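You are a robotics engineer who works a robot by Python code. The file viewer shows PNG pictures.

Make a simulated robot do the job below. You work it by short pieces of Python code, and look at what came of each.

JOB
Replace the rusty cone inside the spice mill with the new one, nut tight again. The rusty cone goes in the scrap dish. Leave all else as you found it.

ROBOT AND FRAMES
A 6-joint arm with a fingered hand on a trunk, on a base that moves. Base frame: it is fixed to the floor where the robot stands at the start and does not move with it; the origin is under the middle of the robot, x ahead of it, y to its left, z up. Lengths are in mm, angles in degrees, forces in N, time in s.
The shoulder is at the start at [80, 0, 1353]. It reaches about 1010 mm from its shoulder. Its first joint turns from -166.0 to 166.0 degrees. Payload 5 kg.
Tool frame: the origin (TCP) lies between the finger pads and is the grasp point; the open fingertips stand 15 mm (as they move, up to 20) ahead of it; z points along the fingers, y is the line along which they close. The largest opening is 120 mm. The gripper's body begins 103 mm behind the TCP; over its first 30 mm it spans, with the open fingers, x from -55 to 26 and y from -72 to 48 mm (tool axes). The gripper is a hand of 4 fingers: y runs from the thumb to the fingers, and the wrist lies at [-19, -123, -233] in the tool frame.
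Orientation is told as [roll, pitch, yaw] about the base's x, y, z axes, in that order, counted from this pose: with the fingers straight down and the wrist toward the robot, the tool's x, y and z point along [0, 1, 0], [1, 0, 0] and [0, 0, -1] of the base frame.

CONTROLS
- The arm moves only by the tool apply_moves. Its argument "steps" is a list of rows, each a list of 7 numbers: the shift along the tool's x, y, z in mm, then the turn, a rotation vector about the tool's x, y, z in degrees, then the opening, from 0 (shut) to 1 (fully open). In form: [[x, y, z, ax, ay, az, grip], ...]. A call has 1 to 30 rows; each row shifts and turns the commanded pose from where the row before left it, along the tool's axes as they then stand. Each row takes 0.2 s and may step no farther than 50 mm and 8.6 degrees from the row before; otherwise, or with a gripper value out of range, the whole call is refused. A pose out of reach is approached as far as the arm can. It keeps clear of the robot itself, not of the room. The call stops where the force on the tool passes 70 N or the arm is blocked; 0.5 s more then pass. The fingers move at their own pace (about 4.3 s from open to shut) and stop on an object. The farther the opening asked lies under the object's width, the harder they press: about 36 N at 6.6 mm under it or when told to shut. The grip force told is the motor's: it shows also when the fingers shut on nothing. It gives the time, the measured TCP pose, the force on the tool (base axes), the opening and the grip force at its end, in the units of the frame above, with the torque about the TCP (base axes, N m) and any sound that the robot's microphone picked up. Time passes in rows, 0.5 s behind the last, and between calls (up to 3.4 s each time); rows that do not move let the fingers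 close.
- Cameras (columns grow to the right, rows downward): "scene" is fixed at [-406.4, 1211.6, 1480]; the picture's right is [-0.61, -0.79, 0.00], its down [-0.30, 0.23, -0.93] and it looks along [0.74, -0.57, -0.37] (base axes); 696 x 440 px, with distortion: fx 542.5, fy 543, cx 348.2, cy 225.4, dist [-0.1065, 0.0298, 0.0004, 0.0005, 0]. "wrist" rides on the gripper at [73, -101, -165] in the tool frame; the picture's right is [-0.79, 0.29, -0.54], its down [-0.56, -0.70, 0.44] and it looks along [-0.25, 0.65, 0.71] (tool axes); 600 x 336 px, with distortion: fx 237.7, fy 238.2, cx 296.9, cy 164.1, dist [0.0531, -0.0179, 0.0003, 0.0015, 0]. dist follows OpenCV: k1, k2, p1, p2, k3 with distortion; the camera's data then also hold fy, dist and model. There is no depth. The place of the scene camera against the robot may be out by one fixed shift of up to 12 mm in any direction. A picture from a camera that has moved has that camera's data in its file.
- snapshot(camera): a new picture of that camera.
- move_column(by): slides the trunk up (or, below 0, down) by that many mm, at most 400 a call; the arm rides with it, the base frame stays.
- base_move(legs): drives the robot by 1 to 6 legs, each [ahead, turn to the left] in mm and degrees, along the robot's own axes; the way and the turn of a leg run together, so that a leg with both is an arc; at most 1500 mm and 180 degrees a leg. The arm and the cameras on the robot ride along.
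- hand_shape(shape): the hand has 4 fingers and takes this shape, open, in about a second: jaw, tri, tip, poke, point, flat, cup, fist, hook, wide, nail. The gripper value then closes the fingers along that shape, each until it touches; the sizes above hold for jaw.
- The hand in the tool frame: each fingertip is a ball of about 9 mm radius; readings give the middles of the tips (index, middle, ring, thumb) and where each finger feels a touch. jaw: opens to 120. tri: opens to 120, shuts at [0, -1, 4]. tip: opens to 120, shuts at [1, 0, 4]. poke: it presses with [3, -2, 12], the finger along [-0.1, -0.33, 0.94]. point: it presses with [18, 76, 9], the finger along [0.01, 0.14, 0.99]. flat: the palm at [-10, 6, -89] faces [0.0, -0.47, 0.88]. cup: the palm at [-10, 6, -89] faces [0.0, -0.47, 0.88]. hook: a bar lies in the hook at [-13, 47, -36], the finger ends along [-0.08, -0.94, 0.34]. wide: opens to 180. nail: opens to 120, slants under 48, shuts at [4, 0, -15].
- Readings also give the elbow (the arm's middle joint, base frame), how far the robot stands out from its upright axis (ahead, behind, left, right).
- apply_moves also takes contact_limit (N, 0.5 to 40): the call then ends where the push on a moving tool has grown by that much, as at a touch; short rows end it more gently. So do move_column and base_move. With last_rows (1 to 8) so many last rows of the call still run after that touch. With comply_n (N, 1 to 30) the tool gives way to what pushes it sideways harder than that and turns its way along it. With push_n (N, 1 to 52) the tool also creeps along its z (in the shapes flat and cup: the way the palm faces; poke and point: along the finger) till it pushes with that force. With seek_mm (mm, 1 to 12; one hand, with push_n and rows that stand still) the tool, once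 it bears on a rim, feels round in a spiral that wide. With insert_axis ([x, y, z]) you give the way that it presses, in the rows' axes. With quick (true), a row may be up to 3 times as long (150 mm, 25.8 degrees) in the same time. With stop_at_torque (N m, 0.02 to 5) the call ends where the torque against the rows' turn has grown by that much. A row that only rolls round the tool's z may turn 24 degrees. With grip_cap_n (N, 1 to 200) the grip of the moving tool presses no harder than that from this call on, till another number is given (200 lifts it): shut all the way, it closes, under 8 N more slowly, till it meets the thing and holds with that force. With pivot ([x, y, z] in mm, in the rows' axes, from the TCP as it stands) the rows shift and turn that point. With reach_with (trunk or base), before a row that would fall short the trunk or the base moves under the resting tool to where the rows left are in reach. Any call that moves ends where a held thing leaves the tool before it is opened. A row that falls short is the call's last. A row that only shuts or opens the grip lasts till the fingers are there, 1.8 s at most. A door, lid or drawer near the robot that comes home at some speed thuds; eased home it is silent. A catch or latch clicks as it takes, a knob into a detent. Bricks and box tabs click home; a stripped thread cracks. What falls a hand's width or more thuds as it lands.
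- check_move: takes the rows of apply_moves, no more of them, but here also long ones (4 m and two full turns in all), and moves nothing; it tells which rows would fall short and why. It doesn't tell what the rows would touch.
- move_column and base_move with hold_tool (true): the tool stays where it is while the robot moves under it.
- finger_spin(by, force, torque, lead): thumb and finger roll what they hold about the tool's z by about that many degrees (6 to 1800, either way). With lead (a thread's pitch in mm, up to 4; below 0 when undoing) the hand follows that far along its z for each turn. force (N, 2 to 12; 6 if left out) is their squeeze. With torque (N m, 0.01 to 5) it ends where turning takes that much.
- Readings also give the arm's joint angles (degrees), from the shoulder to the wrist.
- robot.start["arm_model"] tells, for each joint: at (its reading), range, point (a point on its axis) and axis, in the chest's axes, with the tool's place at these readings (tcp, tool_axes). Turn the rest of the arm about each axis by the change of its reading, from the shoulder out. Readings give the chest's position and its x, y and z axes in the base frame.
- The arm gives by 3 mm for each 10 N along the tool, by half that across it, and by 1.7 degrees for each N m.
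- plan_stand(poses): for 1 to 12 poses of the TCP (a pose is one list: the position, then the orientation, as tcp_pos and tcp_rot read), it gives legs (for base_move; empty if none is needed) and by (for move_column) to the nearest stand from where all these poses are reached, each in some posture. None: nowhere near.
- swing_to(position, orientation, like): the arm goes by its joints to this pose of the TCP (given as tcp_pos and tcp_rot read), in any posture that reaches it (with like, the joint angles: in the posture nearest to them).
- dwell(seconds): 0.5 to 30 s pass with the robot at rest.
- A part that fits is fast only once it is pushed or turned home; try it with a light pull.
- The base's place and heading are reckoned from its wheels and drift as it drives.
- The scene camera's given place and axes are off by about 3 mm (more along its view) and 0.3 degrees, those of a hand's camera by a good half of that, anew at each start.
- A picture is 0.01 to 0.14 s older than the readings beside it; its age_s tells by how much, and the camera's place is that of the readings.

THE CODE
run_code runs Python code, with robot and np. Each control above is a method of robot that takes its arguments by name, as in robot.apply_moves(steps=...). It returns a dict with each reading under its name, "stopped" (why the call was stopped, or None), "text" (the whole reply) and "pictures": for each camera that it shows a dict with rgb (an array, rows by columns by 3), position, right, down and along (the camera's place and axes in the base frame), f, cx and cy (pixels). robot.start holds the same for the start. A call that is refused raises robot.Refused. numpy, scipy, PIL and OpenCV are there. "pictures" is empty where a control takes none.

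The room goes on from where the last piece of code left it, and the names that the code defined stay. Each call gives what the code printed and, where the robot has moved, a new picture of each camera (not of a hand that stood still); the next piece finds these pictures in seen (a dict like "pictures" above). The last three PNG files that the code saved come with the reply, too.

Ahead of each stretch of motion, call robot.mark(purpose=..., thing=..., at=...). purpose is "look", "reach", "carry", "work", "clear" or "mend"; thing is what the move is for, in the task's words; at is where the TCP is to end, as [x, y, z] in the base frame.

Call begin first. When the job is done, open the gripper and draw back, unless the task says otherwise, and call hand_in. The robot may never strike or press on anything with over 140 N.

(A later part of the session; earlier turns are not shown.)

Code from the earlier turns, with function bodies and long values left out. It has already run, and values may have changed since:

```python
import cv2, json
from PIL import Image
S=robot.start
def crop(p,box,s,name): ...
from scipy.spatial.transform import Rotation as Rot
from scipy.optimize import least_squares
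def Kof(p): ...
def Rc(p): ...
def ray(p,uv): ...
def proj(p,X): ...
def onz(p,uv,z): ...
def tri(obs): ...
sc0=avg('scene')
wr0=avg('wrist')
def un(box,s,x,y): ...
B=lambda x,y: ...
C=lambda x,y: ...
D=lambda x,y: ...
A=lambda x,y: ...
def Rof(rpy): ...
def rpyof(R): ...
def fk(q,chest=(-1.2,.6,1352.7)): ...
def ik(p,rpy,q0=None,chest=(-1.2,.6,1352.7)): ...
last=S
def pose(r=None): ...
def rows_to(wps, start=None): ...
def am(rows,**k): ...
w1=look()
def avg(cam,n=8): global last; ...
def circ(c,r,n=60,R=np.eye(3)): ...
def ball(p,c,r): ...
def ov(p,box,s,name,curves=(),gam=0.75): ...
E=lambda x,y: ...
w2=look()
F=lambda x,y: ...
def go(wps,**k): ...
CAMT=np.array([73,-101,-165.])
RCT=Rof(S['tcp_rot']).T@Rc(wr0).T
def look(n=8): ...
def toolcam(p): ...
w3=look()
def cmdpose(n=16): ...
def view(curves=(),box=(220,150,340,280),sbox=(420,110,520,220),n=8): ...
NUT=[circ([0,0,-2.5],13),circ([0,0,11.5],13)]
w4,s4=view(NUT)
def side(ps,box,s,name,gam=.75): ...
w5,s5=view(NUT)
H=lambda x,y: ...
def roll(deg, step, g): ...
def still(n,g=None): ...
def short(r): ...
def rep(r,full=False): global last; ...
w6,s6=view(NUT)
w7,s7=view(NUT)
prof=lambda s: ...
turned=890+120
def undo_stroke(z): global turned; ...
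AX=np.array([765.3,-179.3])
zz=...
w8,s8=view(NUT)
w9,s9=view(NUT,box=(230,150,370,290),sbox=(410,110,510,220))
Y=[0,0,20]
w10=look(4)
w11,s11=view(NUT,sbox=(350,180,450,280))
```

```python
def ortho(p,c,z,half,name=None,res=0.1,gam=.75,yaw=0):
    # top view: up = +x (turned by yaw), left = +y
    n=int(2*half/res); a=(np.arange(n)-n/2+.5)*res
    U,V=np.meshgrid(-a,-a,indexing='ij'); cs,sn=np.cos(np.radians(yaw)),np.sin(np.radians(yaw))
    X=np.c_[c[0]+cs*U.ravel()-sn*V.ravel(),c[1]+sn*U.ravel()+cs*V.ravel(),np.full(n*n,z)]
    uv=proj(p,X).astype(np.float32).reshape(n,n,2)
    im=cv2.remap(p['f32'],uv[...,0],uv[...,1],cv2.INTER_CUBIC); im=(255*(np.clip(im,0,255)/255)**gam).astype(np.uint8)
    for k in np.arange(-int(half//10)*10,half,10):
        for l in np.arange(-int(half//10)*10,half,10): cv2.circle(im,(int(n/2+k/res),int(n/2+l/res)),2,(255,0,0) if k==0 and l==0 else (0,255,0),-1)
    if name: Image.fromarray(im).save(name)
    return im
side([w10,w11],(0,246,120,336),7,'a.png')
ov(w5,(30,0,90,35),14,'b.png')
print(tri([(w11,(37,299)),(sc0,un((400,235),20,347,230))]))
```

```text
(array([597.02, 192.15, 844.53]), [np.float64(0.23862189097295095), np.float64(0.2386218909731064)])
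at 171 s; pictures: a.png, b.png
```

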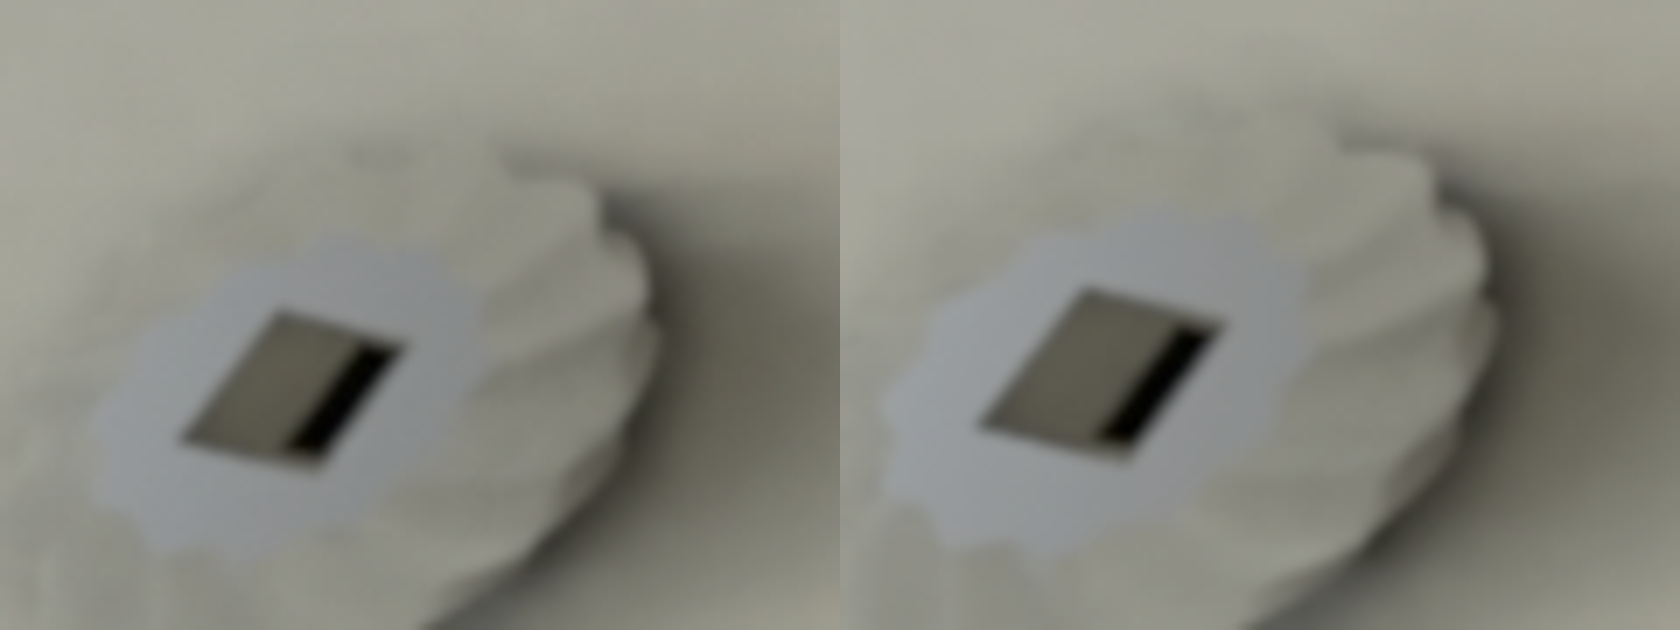

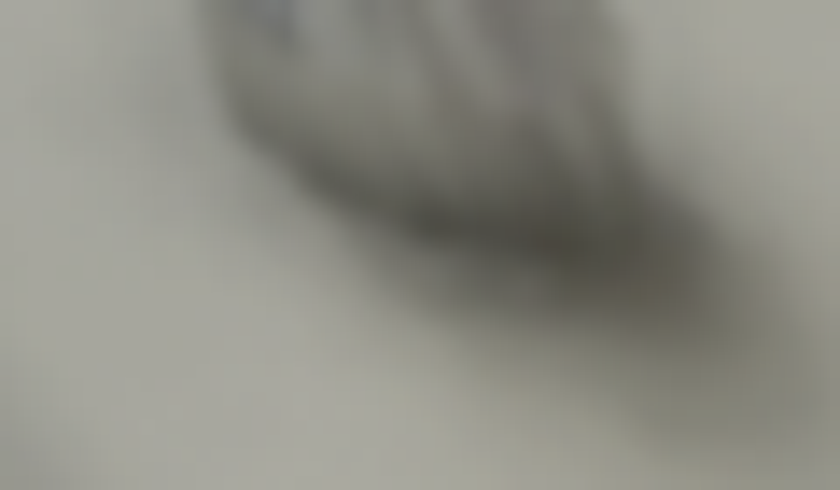

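```python
def sq(p,pts,z):
    X=np.array([onz(p,uv,z) for uv in pts])[:,:2]; e=np.roll(X,-1,0)-X
    ang=np.degrees(np.arctan2(e[:,1],e[:,0]))%90
    print('centre',X.mean(0),'sides',np.linalg.norm(e,axis=1),'ang',ang,ang.mean()); return X
c10=[un((0,246),7,*q) for q in [(282,306),(411,343),(320,472),(177,439)]]
c11=[un((0,246),7,*q) for q in [(247,284),(390,322),(291,464),(135,427)]]
sq(w10,c10,840);sq(w11,c11,840)
wNutTray=w11; NUTP=np.array([729.9,137,824.0])
robot.mark(purpose='clear',thing='nut',at=[730,137,860])
am(still(1,38/120))
w12=look()
robot.mark(purpose='reach',thing='crank',at=[*AX,961.5])
go([([730,137,850],Y,38,13),([735,105,910],Y,38,35),([752,-50,1000],Y,38,45),([763,-160,1003],Y,38,38),([*AX,992],Y,38,12)])
w13,s13=view(box=(220,170,340,290))
side([w11,w12],(255,175,325,255),9,'c.png')
```

```text
centre [597.48 193.06] sides [7.04 7.01 7.27 7.26] ang [25.43 28.05 27.44 26.22] 26.785190566508234
centre [596.99 192.96] sides [7.15 7.22 7.38 7.29] ang [26.53 28.84 27.13 27.06] 27.390359077149718
172.7 None pos [729.5, 136.2, 824.7] [0.0, 0.0, 20.1] F [-0.07, 0.26, 0.35] T [0.02, -0.01, 0.01] w 36.7 0.0 [1.0, 27.7, 5.1] [-0.8, -30.0, 2.6] {}
cmd [729.56 136.78 824.34] [ 0.04 -0.1  20.01] | meas [729.5 136.2 824.7] | fk [729.36 134.96 825.13] [ 0.03  0.02 19.94] | cam [729.04 134.96 823.8 ] [-0.1  -0.02 19.98]
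176.1 None pos [764.9, -182.9, 993.1] [0.1, 0.0, 20.1] F [0.5, -0.6, 0.2] T [0.01, -0.01, 0.0] w 36.6 0.1 [1.0, 27.7, 5.1] [-0.8, -30.0, 2.6] {}
cmd [ 765.65 -179.41  991.73] [ 0.02 -0.07 20.03] | meas [ 764.9 -182.9  993.1] | fk [ 763.99 -182.94  992.46] [ 0.08  0.09 20.02] | cam [ 763.14 -183.07  991.57] [-0.04  0.09 20.01]
at 176 s; pictures: scene, wrist, a.png, b.png, c.png
```

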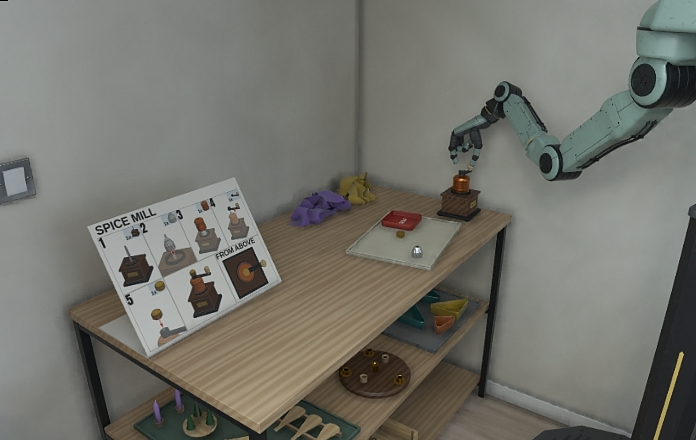

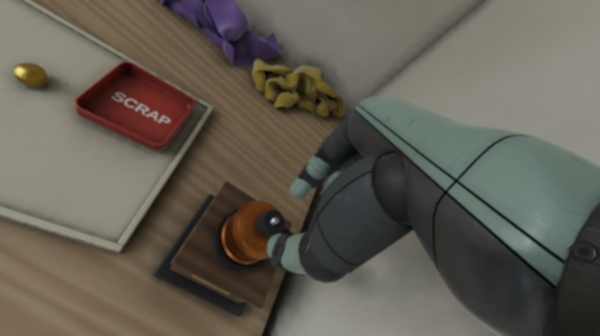

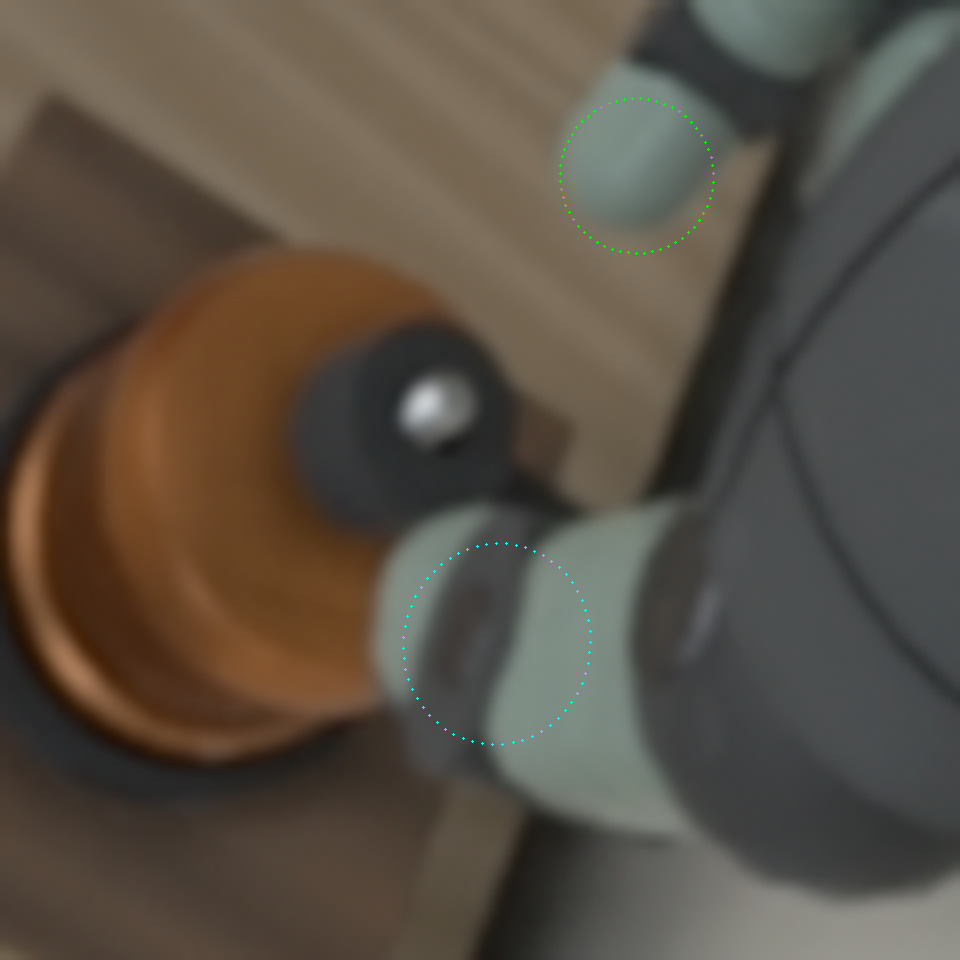

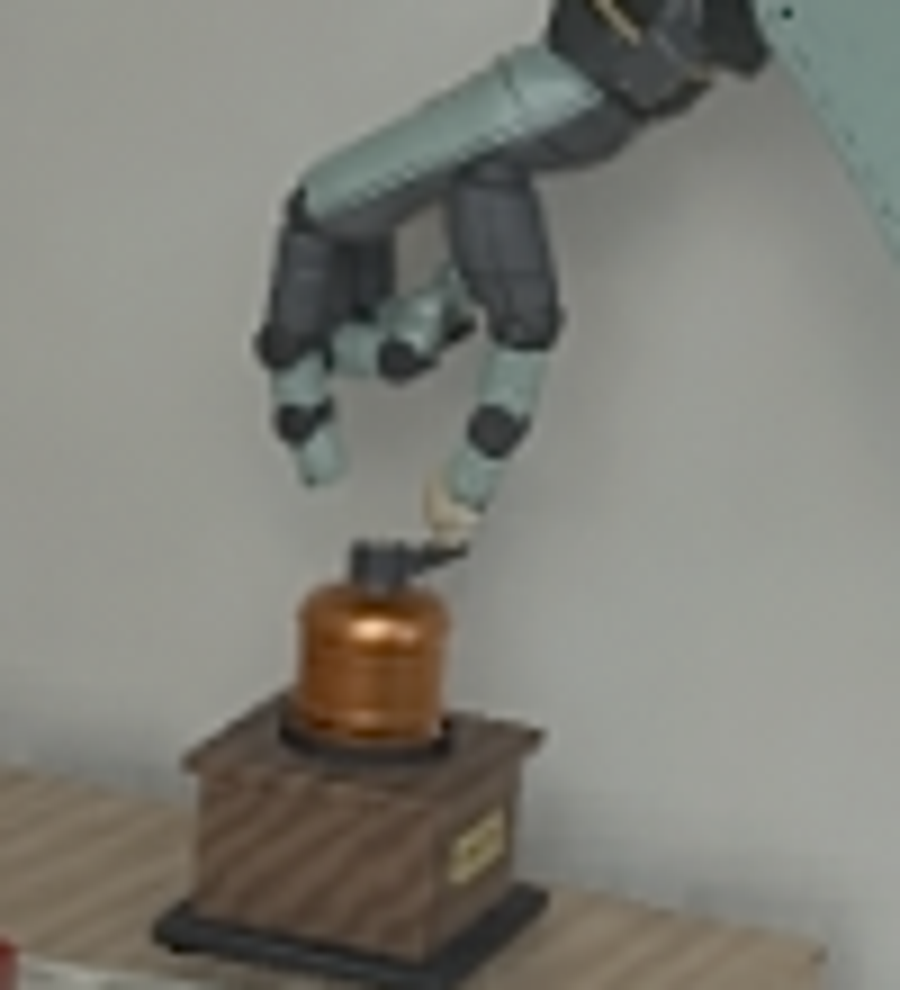

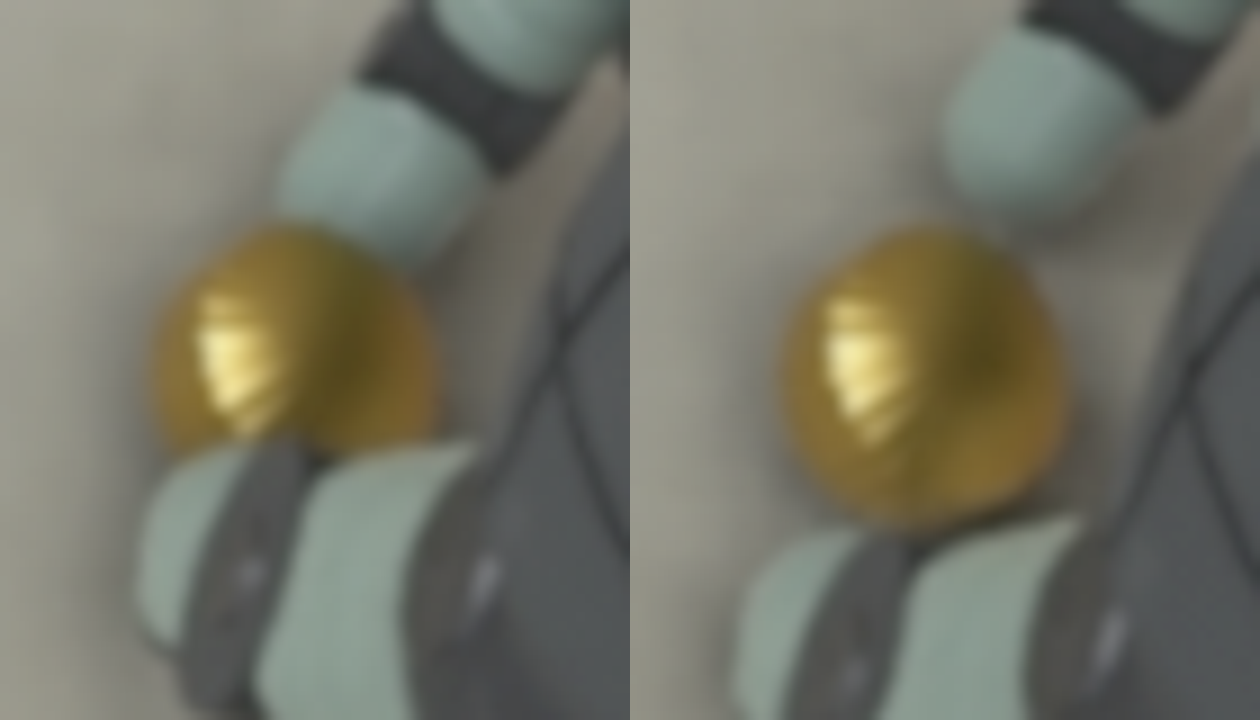

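```python
for z in (960,962,964,966): print(z,onz(w13,F(443,405),z),onz(w13,F(437,418),z-2))
c=np.array([764.1,-178,0.])
def millcv(c): return [circ(c+[0,0,964],3),circ(c+[0,0,961],12),circ(c+[0,0,945],12),circ(c+[0,0,936],27.5),circ(c+[0,0,895],28),circ(c+[0,0,886],33)]
ov(w13,(210,185,310,285),10,'a.png',millcv(c))
print(last['joint angles'],ik(w13['Pc'],Y,last['joint angles'])[0])
for w in (w3,w4,w5,w6,w7,w8,w9,w10,w11,w13): print(w['P']-w['Pc'],w['Pf']-w['Pc'],w['position']-w['R']@CAMT-w['Pc'])
```

```text
960 [ 765.26 -179.6   960.  ] [ 764.74 -180.46  958.  ]
962 [ 764.02 -179.29  962.  ] [ 763.52 -180.14  960.  ]
964 [ 762.78 -178.98  964.  ] [ 762.29 -179.83  962.  ]
966 [ 761.54 -178.68  966.  ] [ 761.07 -179.52  964.  ]
[22.9, 44.2, 0.0, 76.0, 24.2, -91.3, -36.0] [ 22.59  44.34   0.    75.6   24.03 -90.83 -35.9 ]
[ 0.79 -0.91 -1.7 ] [-0.79  0.49 -1.54] [ 0.87 -0.97 -2.44]
[-0.77 -0.56  1.49] [-1.21  0.83  1.5 ] [-0.51 -1.22 -0.26]
[ 0.88  0.08 -0.91] [-0.29  1.08  0.46] [ 1.86  0.3  -1.83]
[-0.66  0.63 -0.96] [-1.86  0.53 -0.6 ] [-0.76  0.87 -1.96]
[ 3.66 -0.92 -0.45] [ 0.59 -2.67  0.38] [ 2.15 -2.25 -2.89]
[ 0.61 -0.31 -0.16] [ 0.4  -0.55  0.88] [ 0.65 -0.96 -1.66]
[ 0.51 -1.55 -0.2 ] [-0.24 -0.85 -0.86] [-0.16 -0.79 -2.5 ]
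[ 0.11 -1.29  0.64] [-0.38 -1.64  1.02] [ 0.04 -1.74 -2.16]
[-0.44 -0.86  0.59] [-0.58 -2.09  0.82] [-0.91 -2.1  -0.31]
[-0.75 -3.49  1.37] [-1.66 -3.53  0.73] [-2.52 -3.67 -0.16]
at 176 s; pictures: a.png
```

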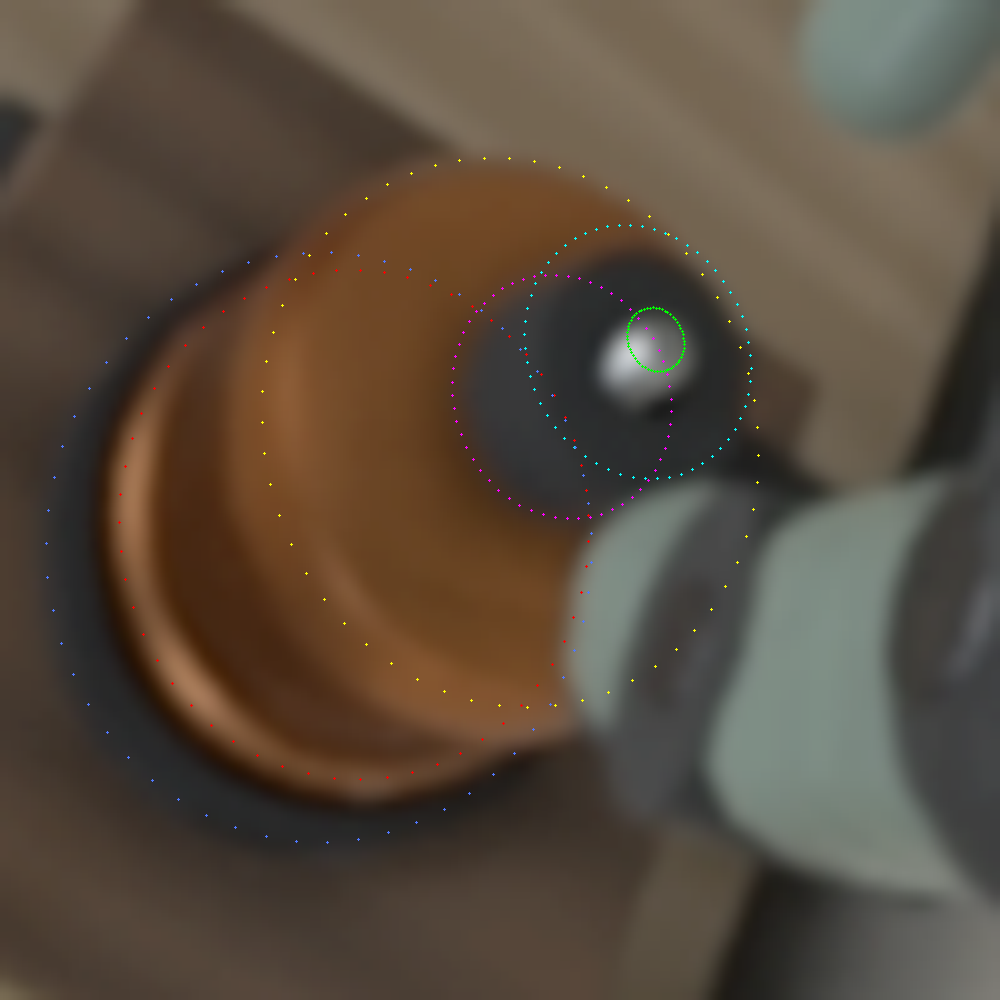

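```python
from scipy.ndimage import map_coordinates, gaussian_filter
def camat(p,P,R):
    q=dict(p);q['position']=P+R@CAMT;q['right'],q['down'],q['along']=(R@RCT).T;return q
def fproj(p,X):
    c=(X-p['position'])@np.array([p['right'],p['down'],p['along']]).T;x=c[:,0]/c[:,2];y=c[:,1]/c[:,2];r2=x*x+y*y;k1,k2,p1,p2,k3=p['dist'];d=1+k1*r2+k2*r2*r2
    return np.c_[p['f']*(x*d+2*p1*x*y+p2*(r2+2*x*x))+p['cx'],p['fy']*(y*d+p1*(r2+2*y*y)+2*p2*x*y)+p['cy']]
REF=camat(w8,np.array([765.4,-179.3,980.3]),Rof(Y))
ortho(REF,[765,-179],886,80,'a.png',res=.16,yaw=18.5)
ov(w8,(60,40,340,336),3,'b.png')
w6c=camat(w6,w6['Pc'],Rof([0,0,-100])); ortho(w6c,[765,-179],886,80,'c.png',res=.16,yaw=18.5)
```

```text
at 176 s; pictures: a.png, b.png, c.png
```

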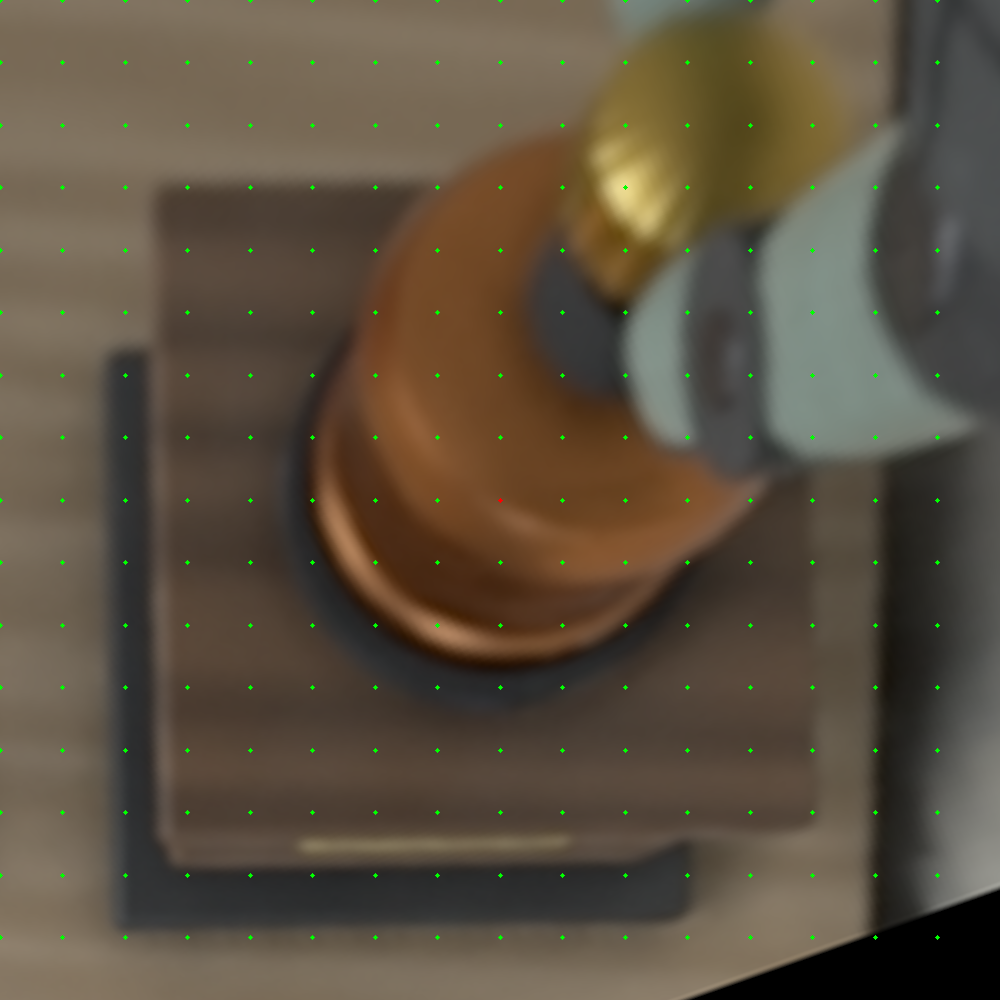

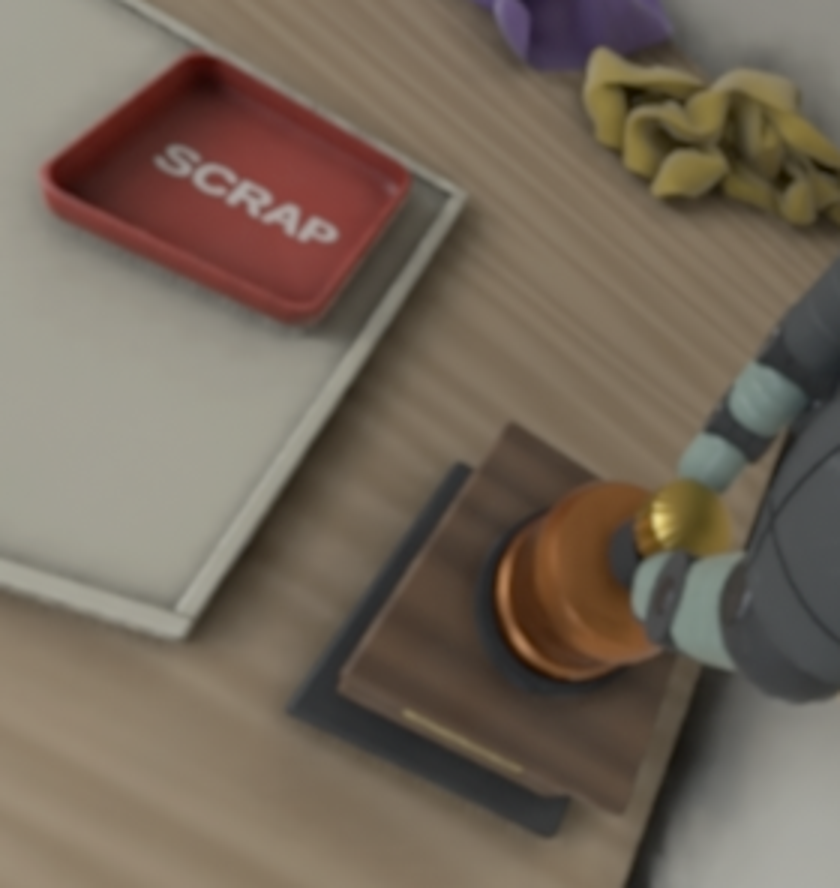

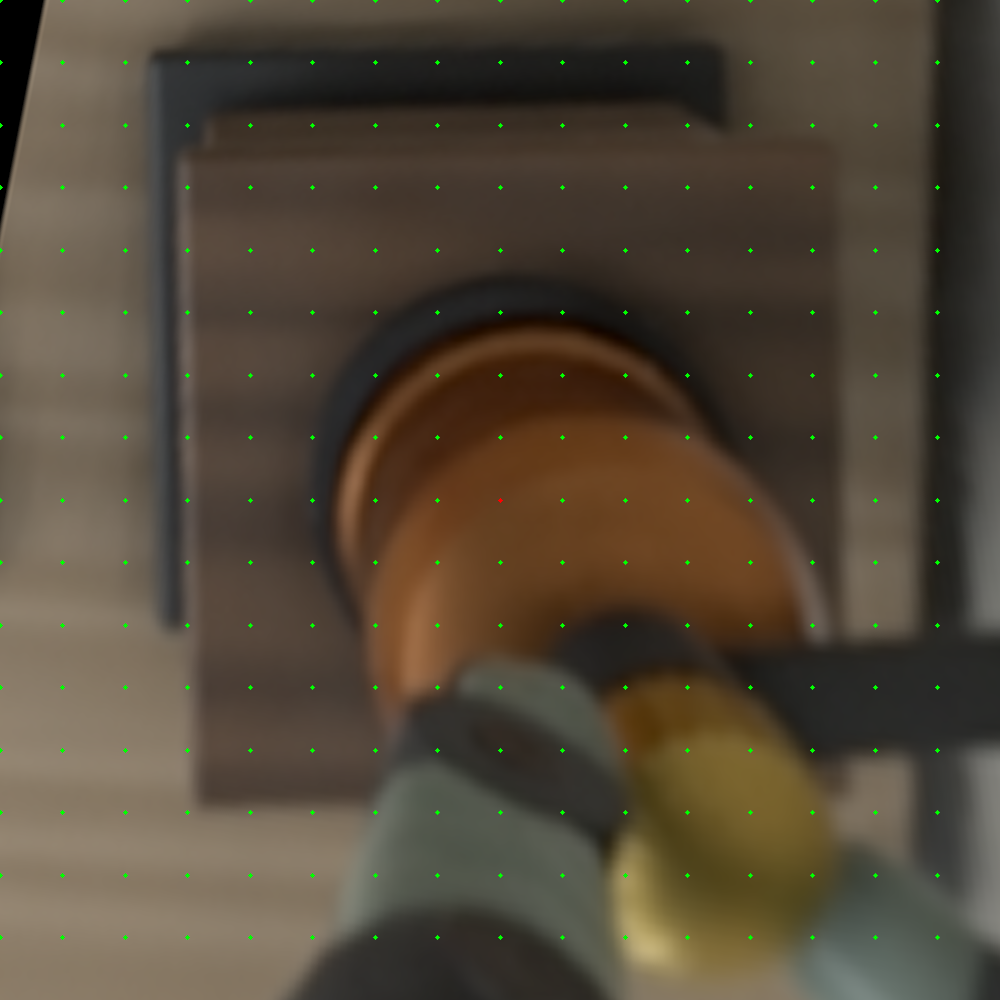

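```python
LM={'scrap':((245,197),812,16),'trayfar':((458,197),818,8),'traynear':((185,625),818,9),'topFL':((512,430),885,6),'topNR':((620,805),885,7),'baseNL':((297,707),820,6),'baseNR':((550,826),820,6),'baseFL':((455,470),820,4),'cloth':((690,160),835,12),'dishL':((55,182),833,7),'dishN':((300,305),833,7)}
LX={k:onz(REF,un((60,40),3,*v[0]),v[1]) for k,v in LM.items()}
def track(cur,k,srch=5):
    X=LX[k];rad=LM[k][2];u0=fproj(REF,X[None])[0]
    g=np.mgrid[-rad:rad+1,-rad:rad+1].reshape(2,-1).T.astype(float);g=g[np.linalg.norm(g,axis=1)<=rad+.3]+u0
    n=cv2.undistortPoints(g[:,None],Kof(REF),np.array(REF['dist']))[:,0];d=np.c_[n,np.ones(len(n))]@Rc(REF);Xs=REF['position']+d*((X[2]-REF['position'][2])/d[:,2])[:,None]
    uv=fproj(cur,Xs);uc=fproj(cur,X[None])[0]
    if uv.min()<2 or uv[:,0].max()>597 or uv[:,1].max()>333: return None
    def samp(p,uv):
        a=np.stack([map_coordinates(p['f32'][...,c],uv.T[::-1],order=1,mode='nearest') for c in range(3)],1);a=a-a.mean(0);return (a/np.linalg.norm(a)).ravel().astype(float)
    T=samp(REF,g)
    best=max(((T@samp(cur,uv+[i,j]),i,j) for i in range(-srch,srch+1) for j in range(-srch,srch+1)))
    s=np.array(best[1:],float)
    for it in range(12):
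        J=np.stack([(samp(cur,uv+s+e)-samp(cur,uv+s-e)) for e in np.eye(2)*.5],1);s=s+np.linalg.lstsq(J,T-samp(cur,uv+s),rcond=None)[0]
    ncc=T@samp(cur,uv+s)
    return (uc+s,ncc) if ncc>.93 and np.abs(s).max()<srch+1 else None
def tracks(w):
    cur=camat(w,w.get('Pc',w['P']),w['R']);o={k:track(cur,k) for k in LM};w['tr']={k:v[0] for k,v in o.items() if v};return w['tr']
wr0['P'],wr0['R']=pose(S);w1['Pc']=np.array([690,-186,1025.]);w2['Pc']=np.array([763.1,-178.65,1000])
WS=[wr0,w1,w2,w3,w4,w5,w7,w8,w9,w13]
for w in WS: print(list(tracks(w)))
names=list(LM)
def unpack(x):
    return x[:6],x[6:6+3*len(names)].reshape(-1,3),x[6+3*len(names):].reshape(-1,6)
def camx(w,P,R,m):
    q={k:w[k] for k in('f','fy','cx','cy','dist')};q['position']=P+R@(CAMT0+m[:3]);q['right'],q['down'],q['along']=(R@Rot.from_rotvec(np.radians(m[3:])).as_matrix()@RCT0).T;return q
CAMT0=CAMT.copy();RCT0=RCT.copy()
def res(x):
    m,L,Ps=unpack(x);r=[m[:3]/1.7,m[3:]/.2]
    for w,d in zip(WS,Ps):
        P0=(w.get('Pc',w['P'])+w['P'])/2;q=camx(w,P0+d[:3],Rot.from_rotvec(np.radians(d[3:])).as_matrix()@w['R'],m)
        r+=[d[:3]/.9,d[3:]/.08]
        for k,uv in w['tr'].items(): r.append((fproj(q,L[names.index(k)][None])[0]-uv)/.2)
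    return np.concatenate(r)
x0=np.r_[np.zeros(6),np.array([LX[k] for k in names]).ravel(),np.zeros(6*len(WS))]
sol=least_squares(res,x0,loss='soft_l1');m,L,Ps=unpack(sol.x);print(m,np.std(sol.fun));print(dict(zip(names,L)))
for w,d in zip(WS,Ps):
    P0=(w.get('Pc',w['P'])+w['P'])/2;print(P0+d[:3],'-cmd',P0+d[:3]-w.get('Pc',w['P']),'-meas',P0+d[:3]-w['P'],d[3:])
```

```text
['scrap', 'traynear', 'topFL', 'baseNL', 'baseNR', 'baseFL', 'cloth', 'dishL']
['scrap', 'trayfar', 'traynear', 'topFL', 'baseNL', 'baseFL', 'cloth', 'dishL']
['scrap', 'trayfar', 'traynear', 'topFL', 'baseNL', 'baseNR', 'baseFL', 'cloth']
['scrap', 'trayfar', 'traynear', 'topFL', 'baseNL', 'baseNR', 'baseFL', 'cloth']
['scrap', 'trayfar', 'traynear', 'topFL', 'baseNL', 'baseNR', 'baseFL', 'cloth']
['scrap', 'trayfar', 'traynear', 'topFL', 'baseNL', 'baseNR', 'dishL']
['scrap', 'trayfar', 'traynear', 'topFL', 'topNR', 'baseNL', 'baseNR', 'baseFL', 'cloth', 'dishL', 'dishN']
['scrap', 'trayfar', 'traynear', 'topFL', 'topNR', 'baseNL', 'baseNR', 'baseFL', 'cloth', 'dishL', 'dishN']
['scrap', 'trayfar', 'traynear', 'topFL', 'baseNL', 'baseFL', 'cloth', 'dishL']
['scrap', 'trayfar', 'traynear', 'topFL', 'topNR', 'baseNL', 'baseNR', 'baseFL', 'cloth', 'dishL', 'dishN']
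[-1.28 -1.63 -0.05 -0.08 -0.05  0.  ] 0.7043344394151819
{'scrap': array([806.09,  56.82, 816.11]), 'trayfar': array([902.86,  20.38, 816.92]), 'traynear': array([684.63, -96.33, 815.69]), 'topFL': array([ 796.16, -114.76,  880.8 ]), 'topNR': array([ 735.91, -244.68,  878.5 ]), 'baseNL': array([ 694.77, -145.02,  807.77]), 'baseNR': array([ 732.49, -249.95,  811.41]), 'baseFL': array([ 798.1 , -106.39,  812.77]), 'cloth': array([1082.93,  -20.71,  827.47]), 'dishL': array([742.69,  74.37, 833.08]), 'dishN': array([784.37,  -9.76, 832.92])}
[ 558.86 -205.02 1038.57] -cmd [0.16 0.18 0.37] -meas [0.16 0.18 0.37] [-0.03  0.02  0.  ]
[ 689.68 -185.06 1024.47] -cmd [-0.32  0.94 -0.53] -meas [ 0.28 -0.16  0.67] [-0.02 -0.06  0.04]
[ 763.68 -180.35 1000.85] -cmd [ 0.58 -1.7   0.85] -meas [-0.82  0.25 -0.45] [ 0.   -0.04  0.01]
[ 764.3  -176.52  972.41] -cmd [ 0.69 -0.23 -0.99] -meas [-0.1   0.68  0.71] [0.05 0.   0.03]
[ 765.29 -179.53  974.48] -cmd [-0.49  0.61  0.47] -meas [ 0.29  1.17 -1.02] [-0.01  0.02  0.04]
[ 766.23 -178.62  976.38] -cmd [ 1.52  0.45 -0.13] -meas [0.63 0.38 0.78] [ 0.02 -0.02  0.02]
[ 765.97 -179.99  977.37] -cmd [ 1.63 -2.01 -0.98] -meas [-2.03 -1.09 -0.53] [-0.02  0.09  0.01]
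[ 766.09 -178.83  980.85] -cmd [0.5  0.36 0.49] -meas [-0.11  0.67  0.65] [ 0.02  0.02 -0.03]
[ 762.12 -151.12 1004.31] -cmd [-0.17 -0.97 -0.5 ] -meas [-0.68  0.58 -0.29] [-0.02 -0.03 -0.11]
[ 764.69 -182.19  992.37] -cmd [-0.97 -2.78  0.64] -meas [-0.21  0.71 -0.73] [ 0.01  0.01 -0.04]
at 176 s; pictures: none, as the robot has not moved
```

```python
MNT=m.copy();LA=dict(zip(names,L))
def vis(w,skip=()):
    tr={k:v for k,v in tracks(w).items() if k not in skip}
    def res(d):
        q=camx(w,w['P']+d[:3],Rot.from_rotvec(np.radians(d[3:])).as_matrix()@w['R'],MNT)
        return np.concatenate([d[:3]/.9,d[3:]/.07]+[(fproj(q,LA[k][None])[0]-uv)/.2 for k,uv in tr.items()])
    s=least_squares(res,np.zeros(6),loss='soft_l1');d=s.x
    w['Pv']=w['P']+d[:3];w['Rv']=Rot.from_rotvec(np.radians(d[3:])).as_matrix()@w['R']
    v=dict(w);v.update(camx(w,w['Pv'],w['Rv'],MNT))
    print('vis',w['Pv'],rpyof(w['Rv']),len(tr),'rms',round(float(np.std(s.fun)),2));return v
def toolcam(p):
    q=dict(p);q.update(camx(p,np.zeros(3),np.eye(3),MNT));return q
v8=vis(w8);v13=vis(w13)
for z in (958,960,962,964): print(z,onz(v13,F(443,405),z))
go([([765.2,-179,961.0],Y,38,8)])
w14,s14=view([circ([0.7,-.5,1],11.5),circ([0.7,-.5,17],11.5)]);v14=vis(w14)
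```

```text
vis [ 766.09 -178.83  980.84] [ 0.03  0.01 20.07] 11 rms 0.41
vis [ 764.67 -182.23  992.39] [ 0.12  0.   20.06] 11 rms 0.45
958 [ 768.12 -180.29  958.  ]
960 [ 766.88 -179.99  960.  ]
962 [ 765.63 -179.69  962.  ]
964 [ 764.39 -179.39  964.  ]
177.4 None pos [766.1, -179.7, 961.5] [0.1, 0.0, 20.1] F [0.5, 0.2, 0.8] T [0.03, 0.0, 0.01] w 36.6 0.0 [1.0, 27.7, 5.1] [-0.8, -30.0, 2.6] {}
cmd [ 765.29 -179.07  960.97] [ 0.02 -0.09 19.99] | meas [ 766.1 -179.7  961.5] | fk [ 766.17 -180.09  961.43] [ 0.01 -0.04 20.02] | cam [ 765.04 -178.77  958.77] [-0.05  0.09 20.01]
vis [ 766.02 -179.63  960.49] [ 0.11  0.06 20.06] 11 rms 0.63
at 177 s; pictures: scene, wrist, a.png, b.png
```

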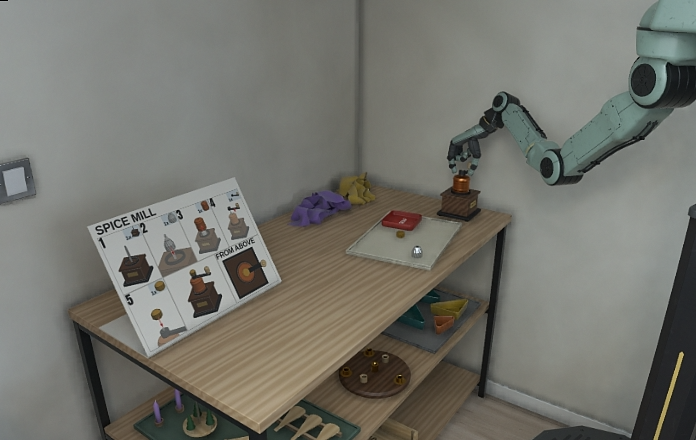

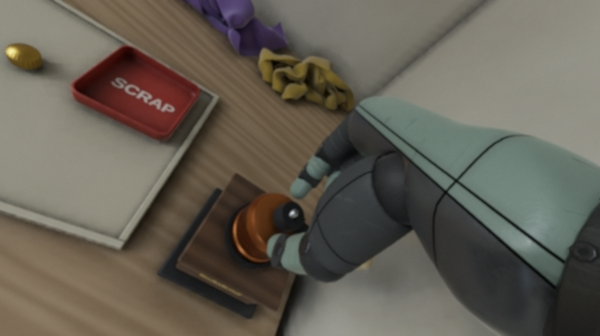

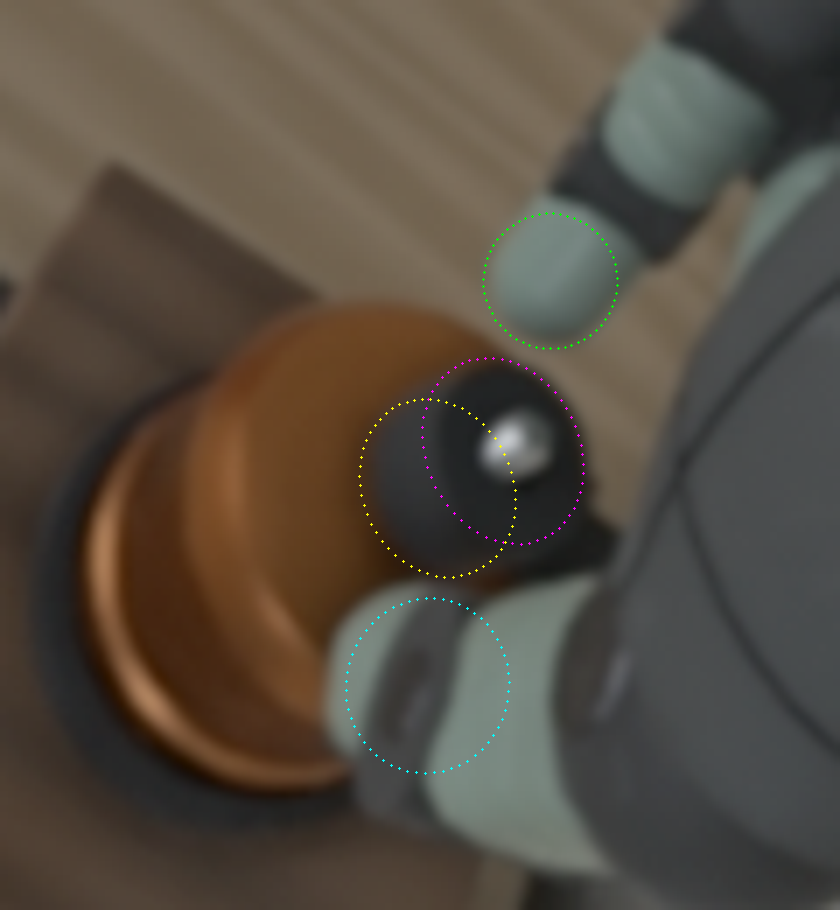

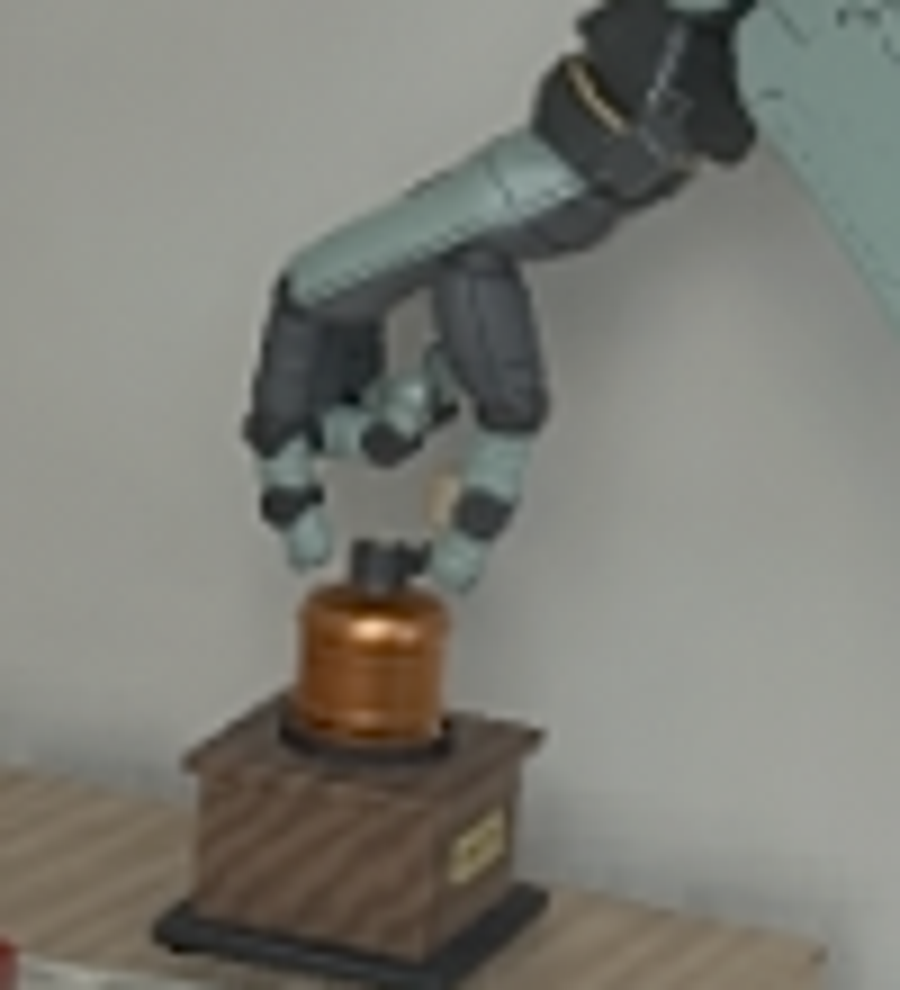

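```python
print(tri([(v13,F(443,405)),(v14,H(522,440))]))
am([[0,0,1.0,0,0,0,30/120]]+still(4,0),grip_cap_n=16)
HUB=[circ([0,-.5,-1],11.5),circ([0,-.5,15],11.5)]
w15,s15=view(HUB);v15=vis(w15)
```

```text
(array([ 763.21, -178.94,  966.01]), [np.float64(0.17213136313383678), np.float64(0.17213136313396524)])
179.8 None pos [765.3, -181.3, 960.2] [0.0, 0.0, 19.9] F [-0.09, 0.14, -0.16] T [0.0, -0.01, -0.02] w 21.1 15.8 [1.4, 18.3, 4.0] [0.9, -17.9, 3.6] {'touch': [[0.3, 12.3, 5.3], None, None, [-0.7, -10.7, 3.0]]}
cmd [ 765.02 -178.6   960.31] [ 0.06  0.01 19.99] | meas [ 765.3 -181.3  960.2] | fk [ 765.18 -179.72  960.37] [ 0.01 -0.04 20.02] | cam [ 764.62 -180.76  958.2 ] [-0.04  0.01 19.92]
vis [ 765.25 -179.32  959.97] [ 0.01  0.06 19.97] 11 rms 0.71
at 180 s; pictures: scene, wrist, a.png, b.png
```

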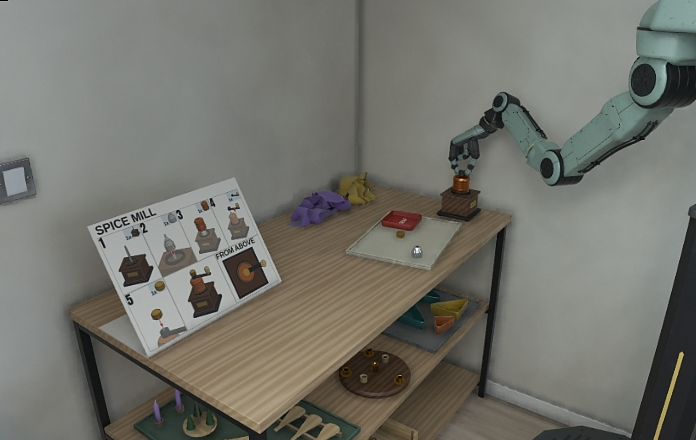

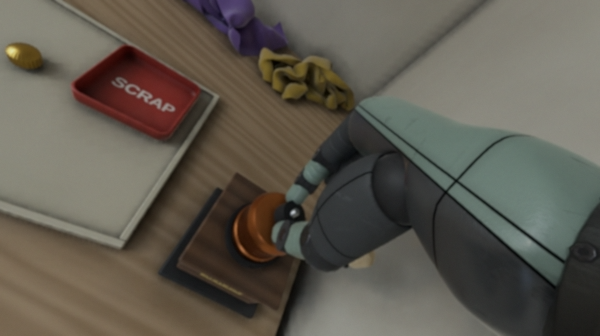

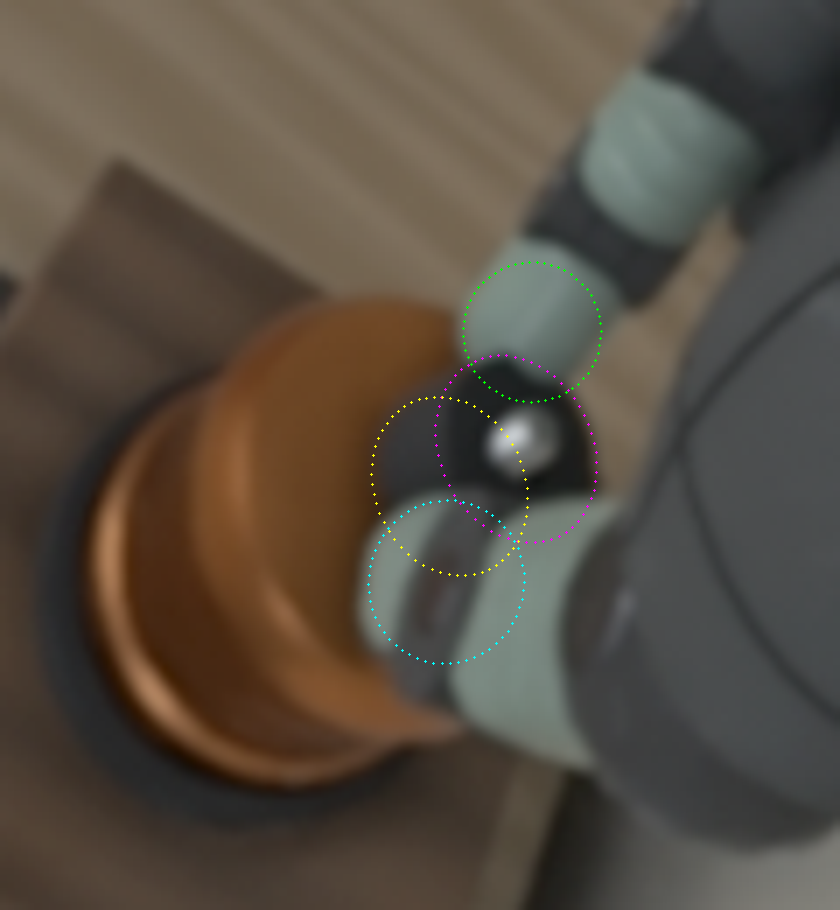

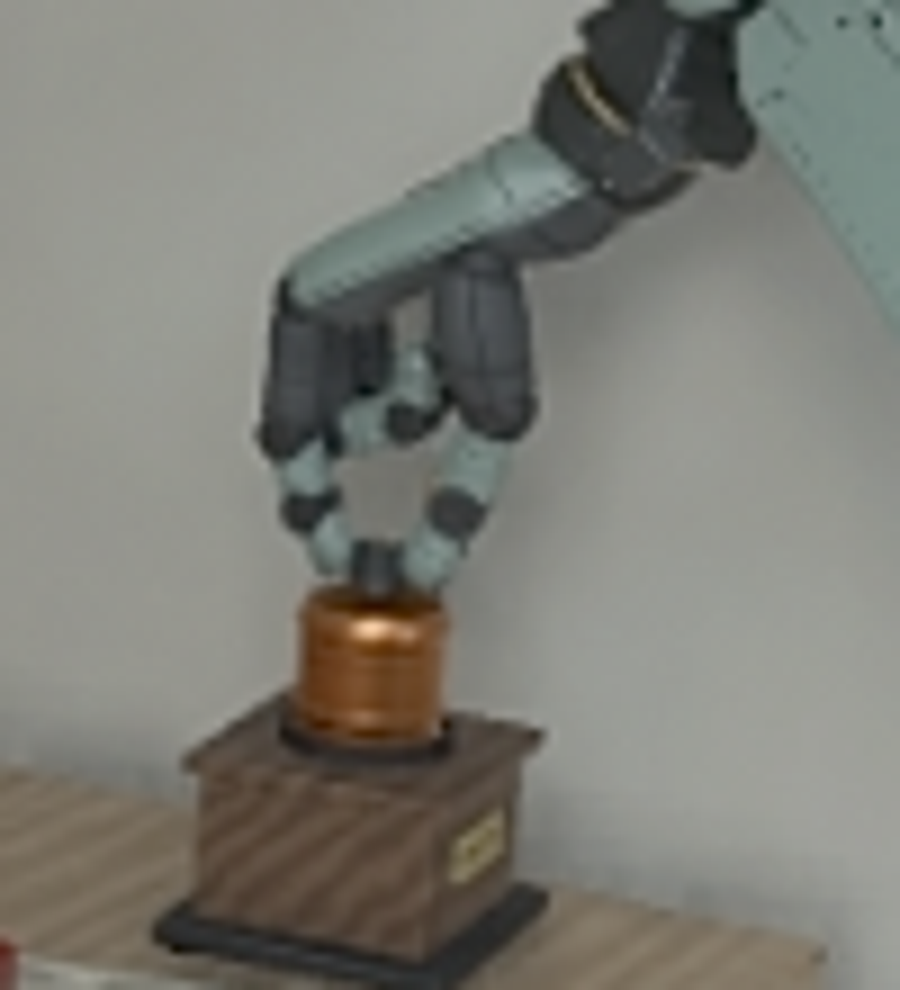

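```python
robot.mark(purpose='carry',thing='crank',at=[655,105,826])
am([[0,0,-4,0,0,0,0]]*8,contact_limit=8)
w16,s16=view(HUB,box=(230,150,390,300));v16=vis(w16)
side([w15,w16],(270,190,390,290),7,'c.png')
```

```text
181.9 None pos [765.1, -179.8, 991.6] [0.1, 0.0, 19.9] F [0.8, -0.4, -0.5] T [0.01, 0.01, -0.02] w 21.2 15.7 [1.4, 18.3, 4.0] [0.9, -17.9, 3.6] {'touch': [[0.1, 11.5, 4.9], None, None, [-0.2, -10.3, 3.8]]}
cmd [ 764.98 -178.77  992.18] [ 0.   -0.05 20.01] | meas [ 765.1 -179.8  991.6] | fk [ 765.71 -179.87  991.6 ] [ 0.07 -0.02 20.  ] | cam [ 766.02 -179.89  990.57] [-0.04  0.02 20.04]
vis [ 765.62 -179.14  991.19] [ 0.08  0.01 20.  ] 11 rms 0.56
at 182 s; pictures: scene, wrist, a.png, b.png, c.png
```

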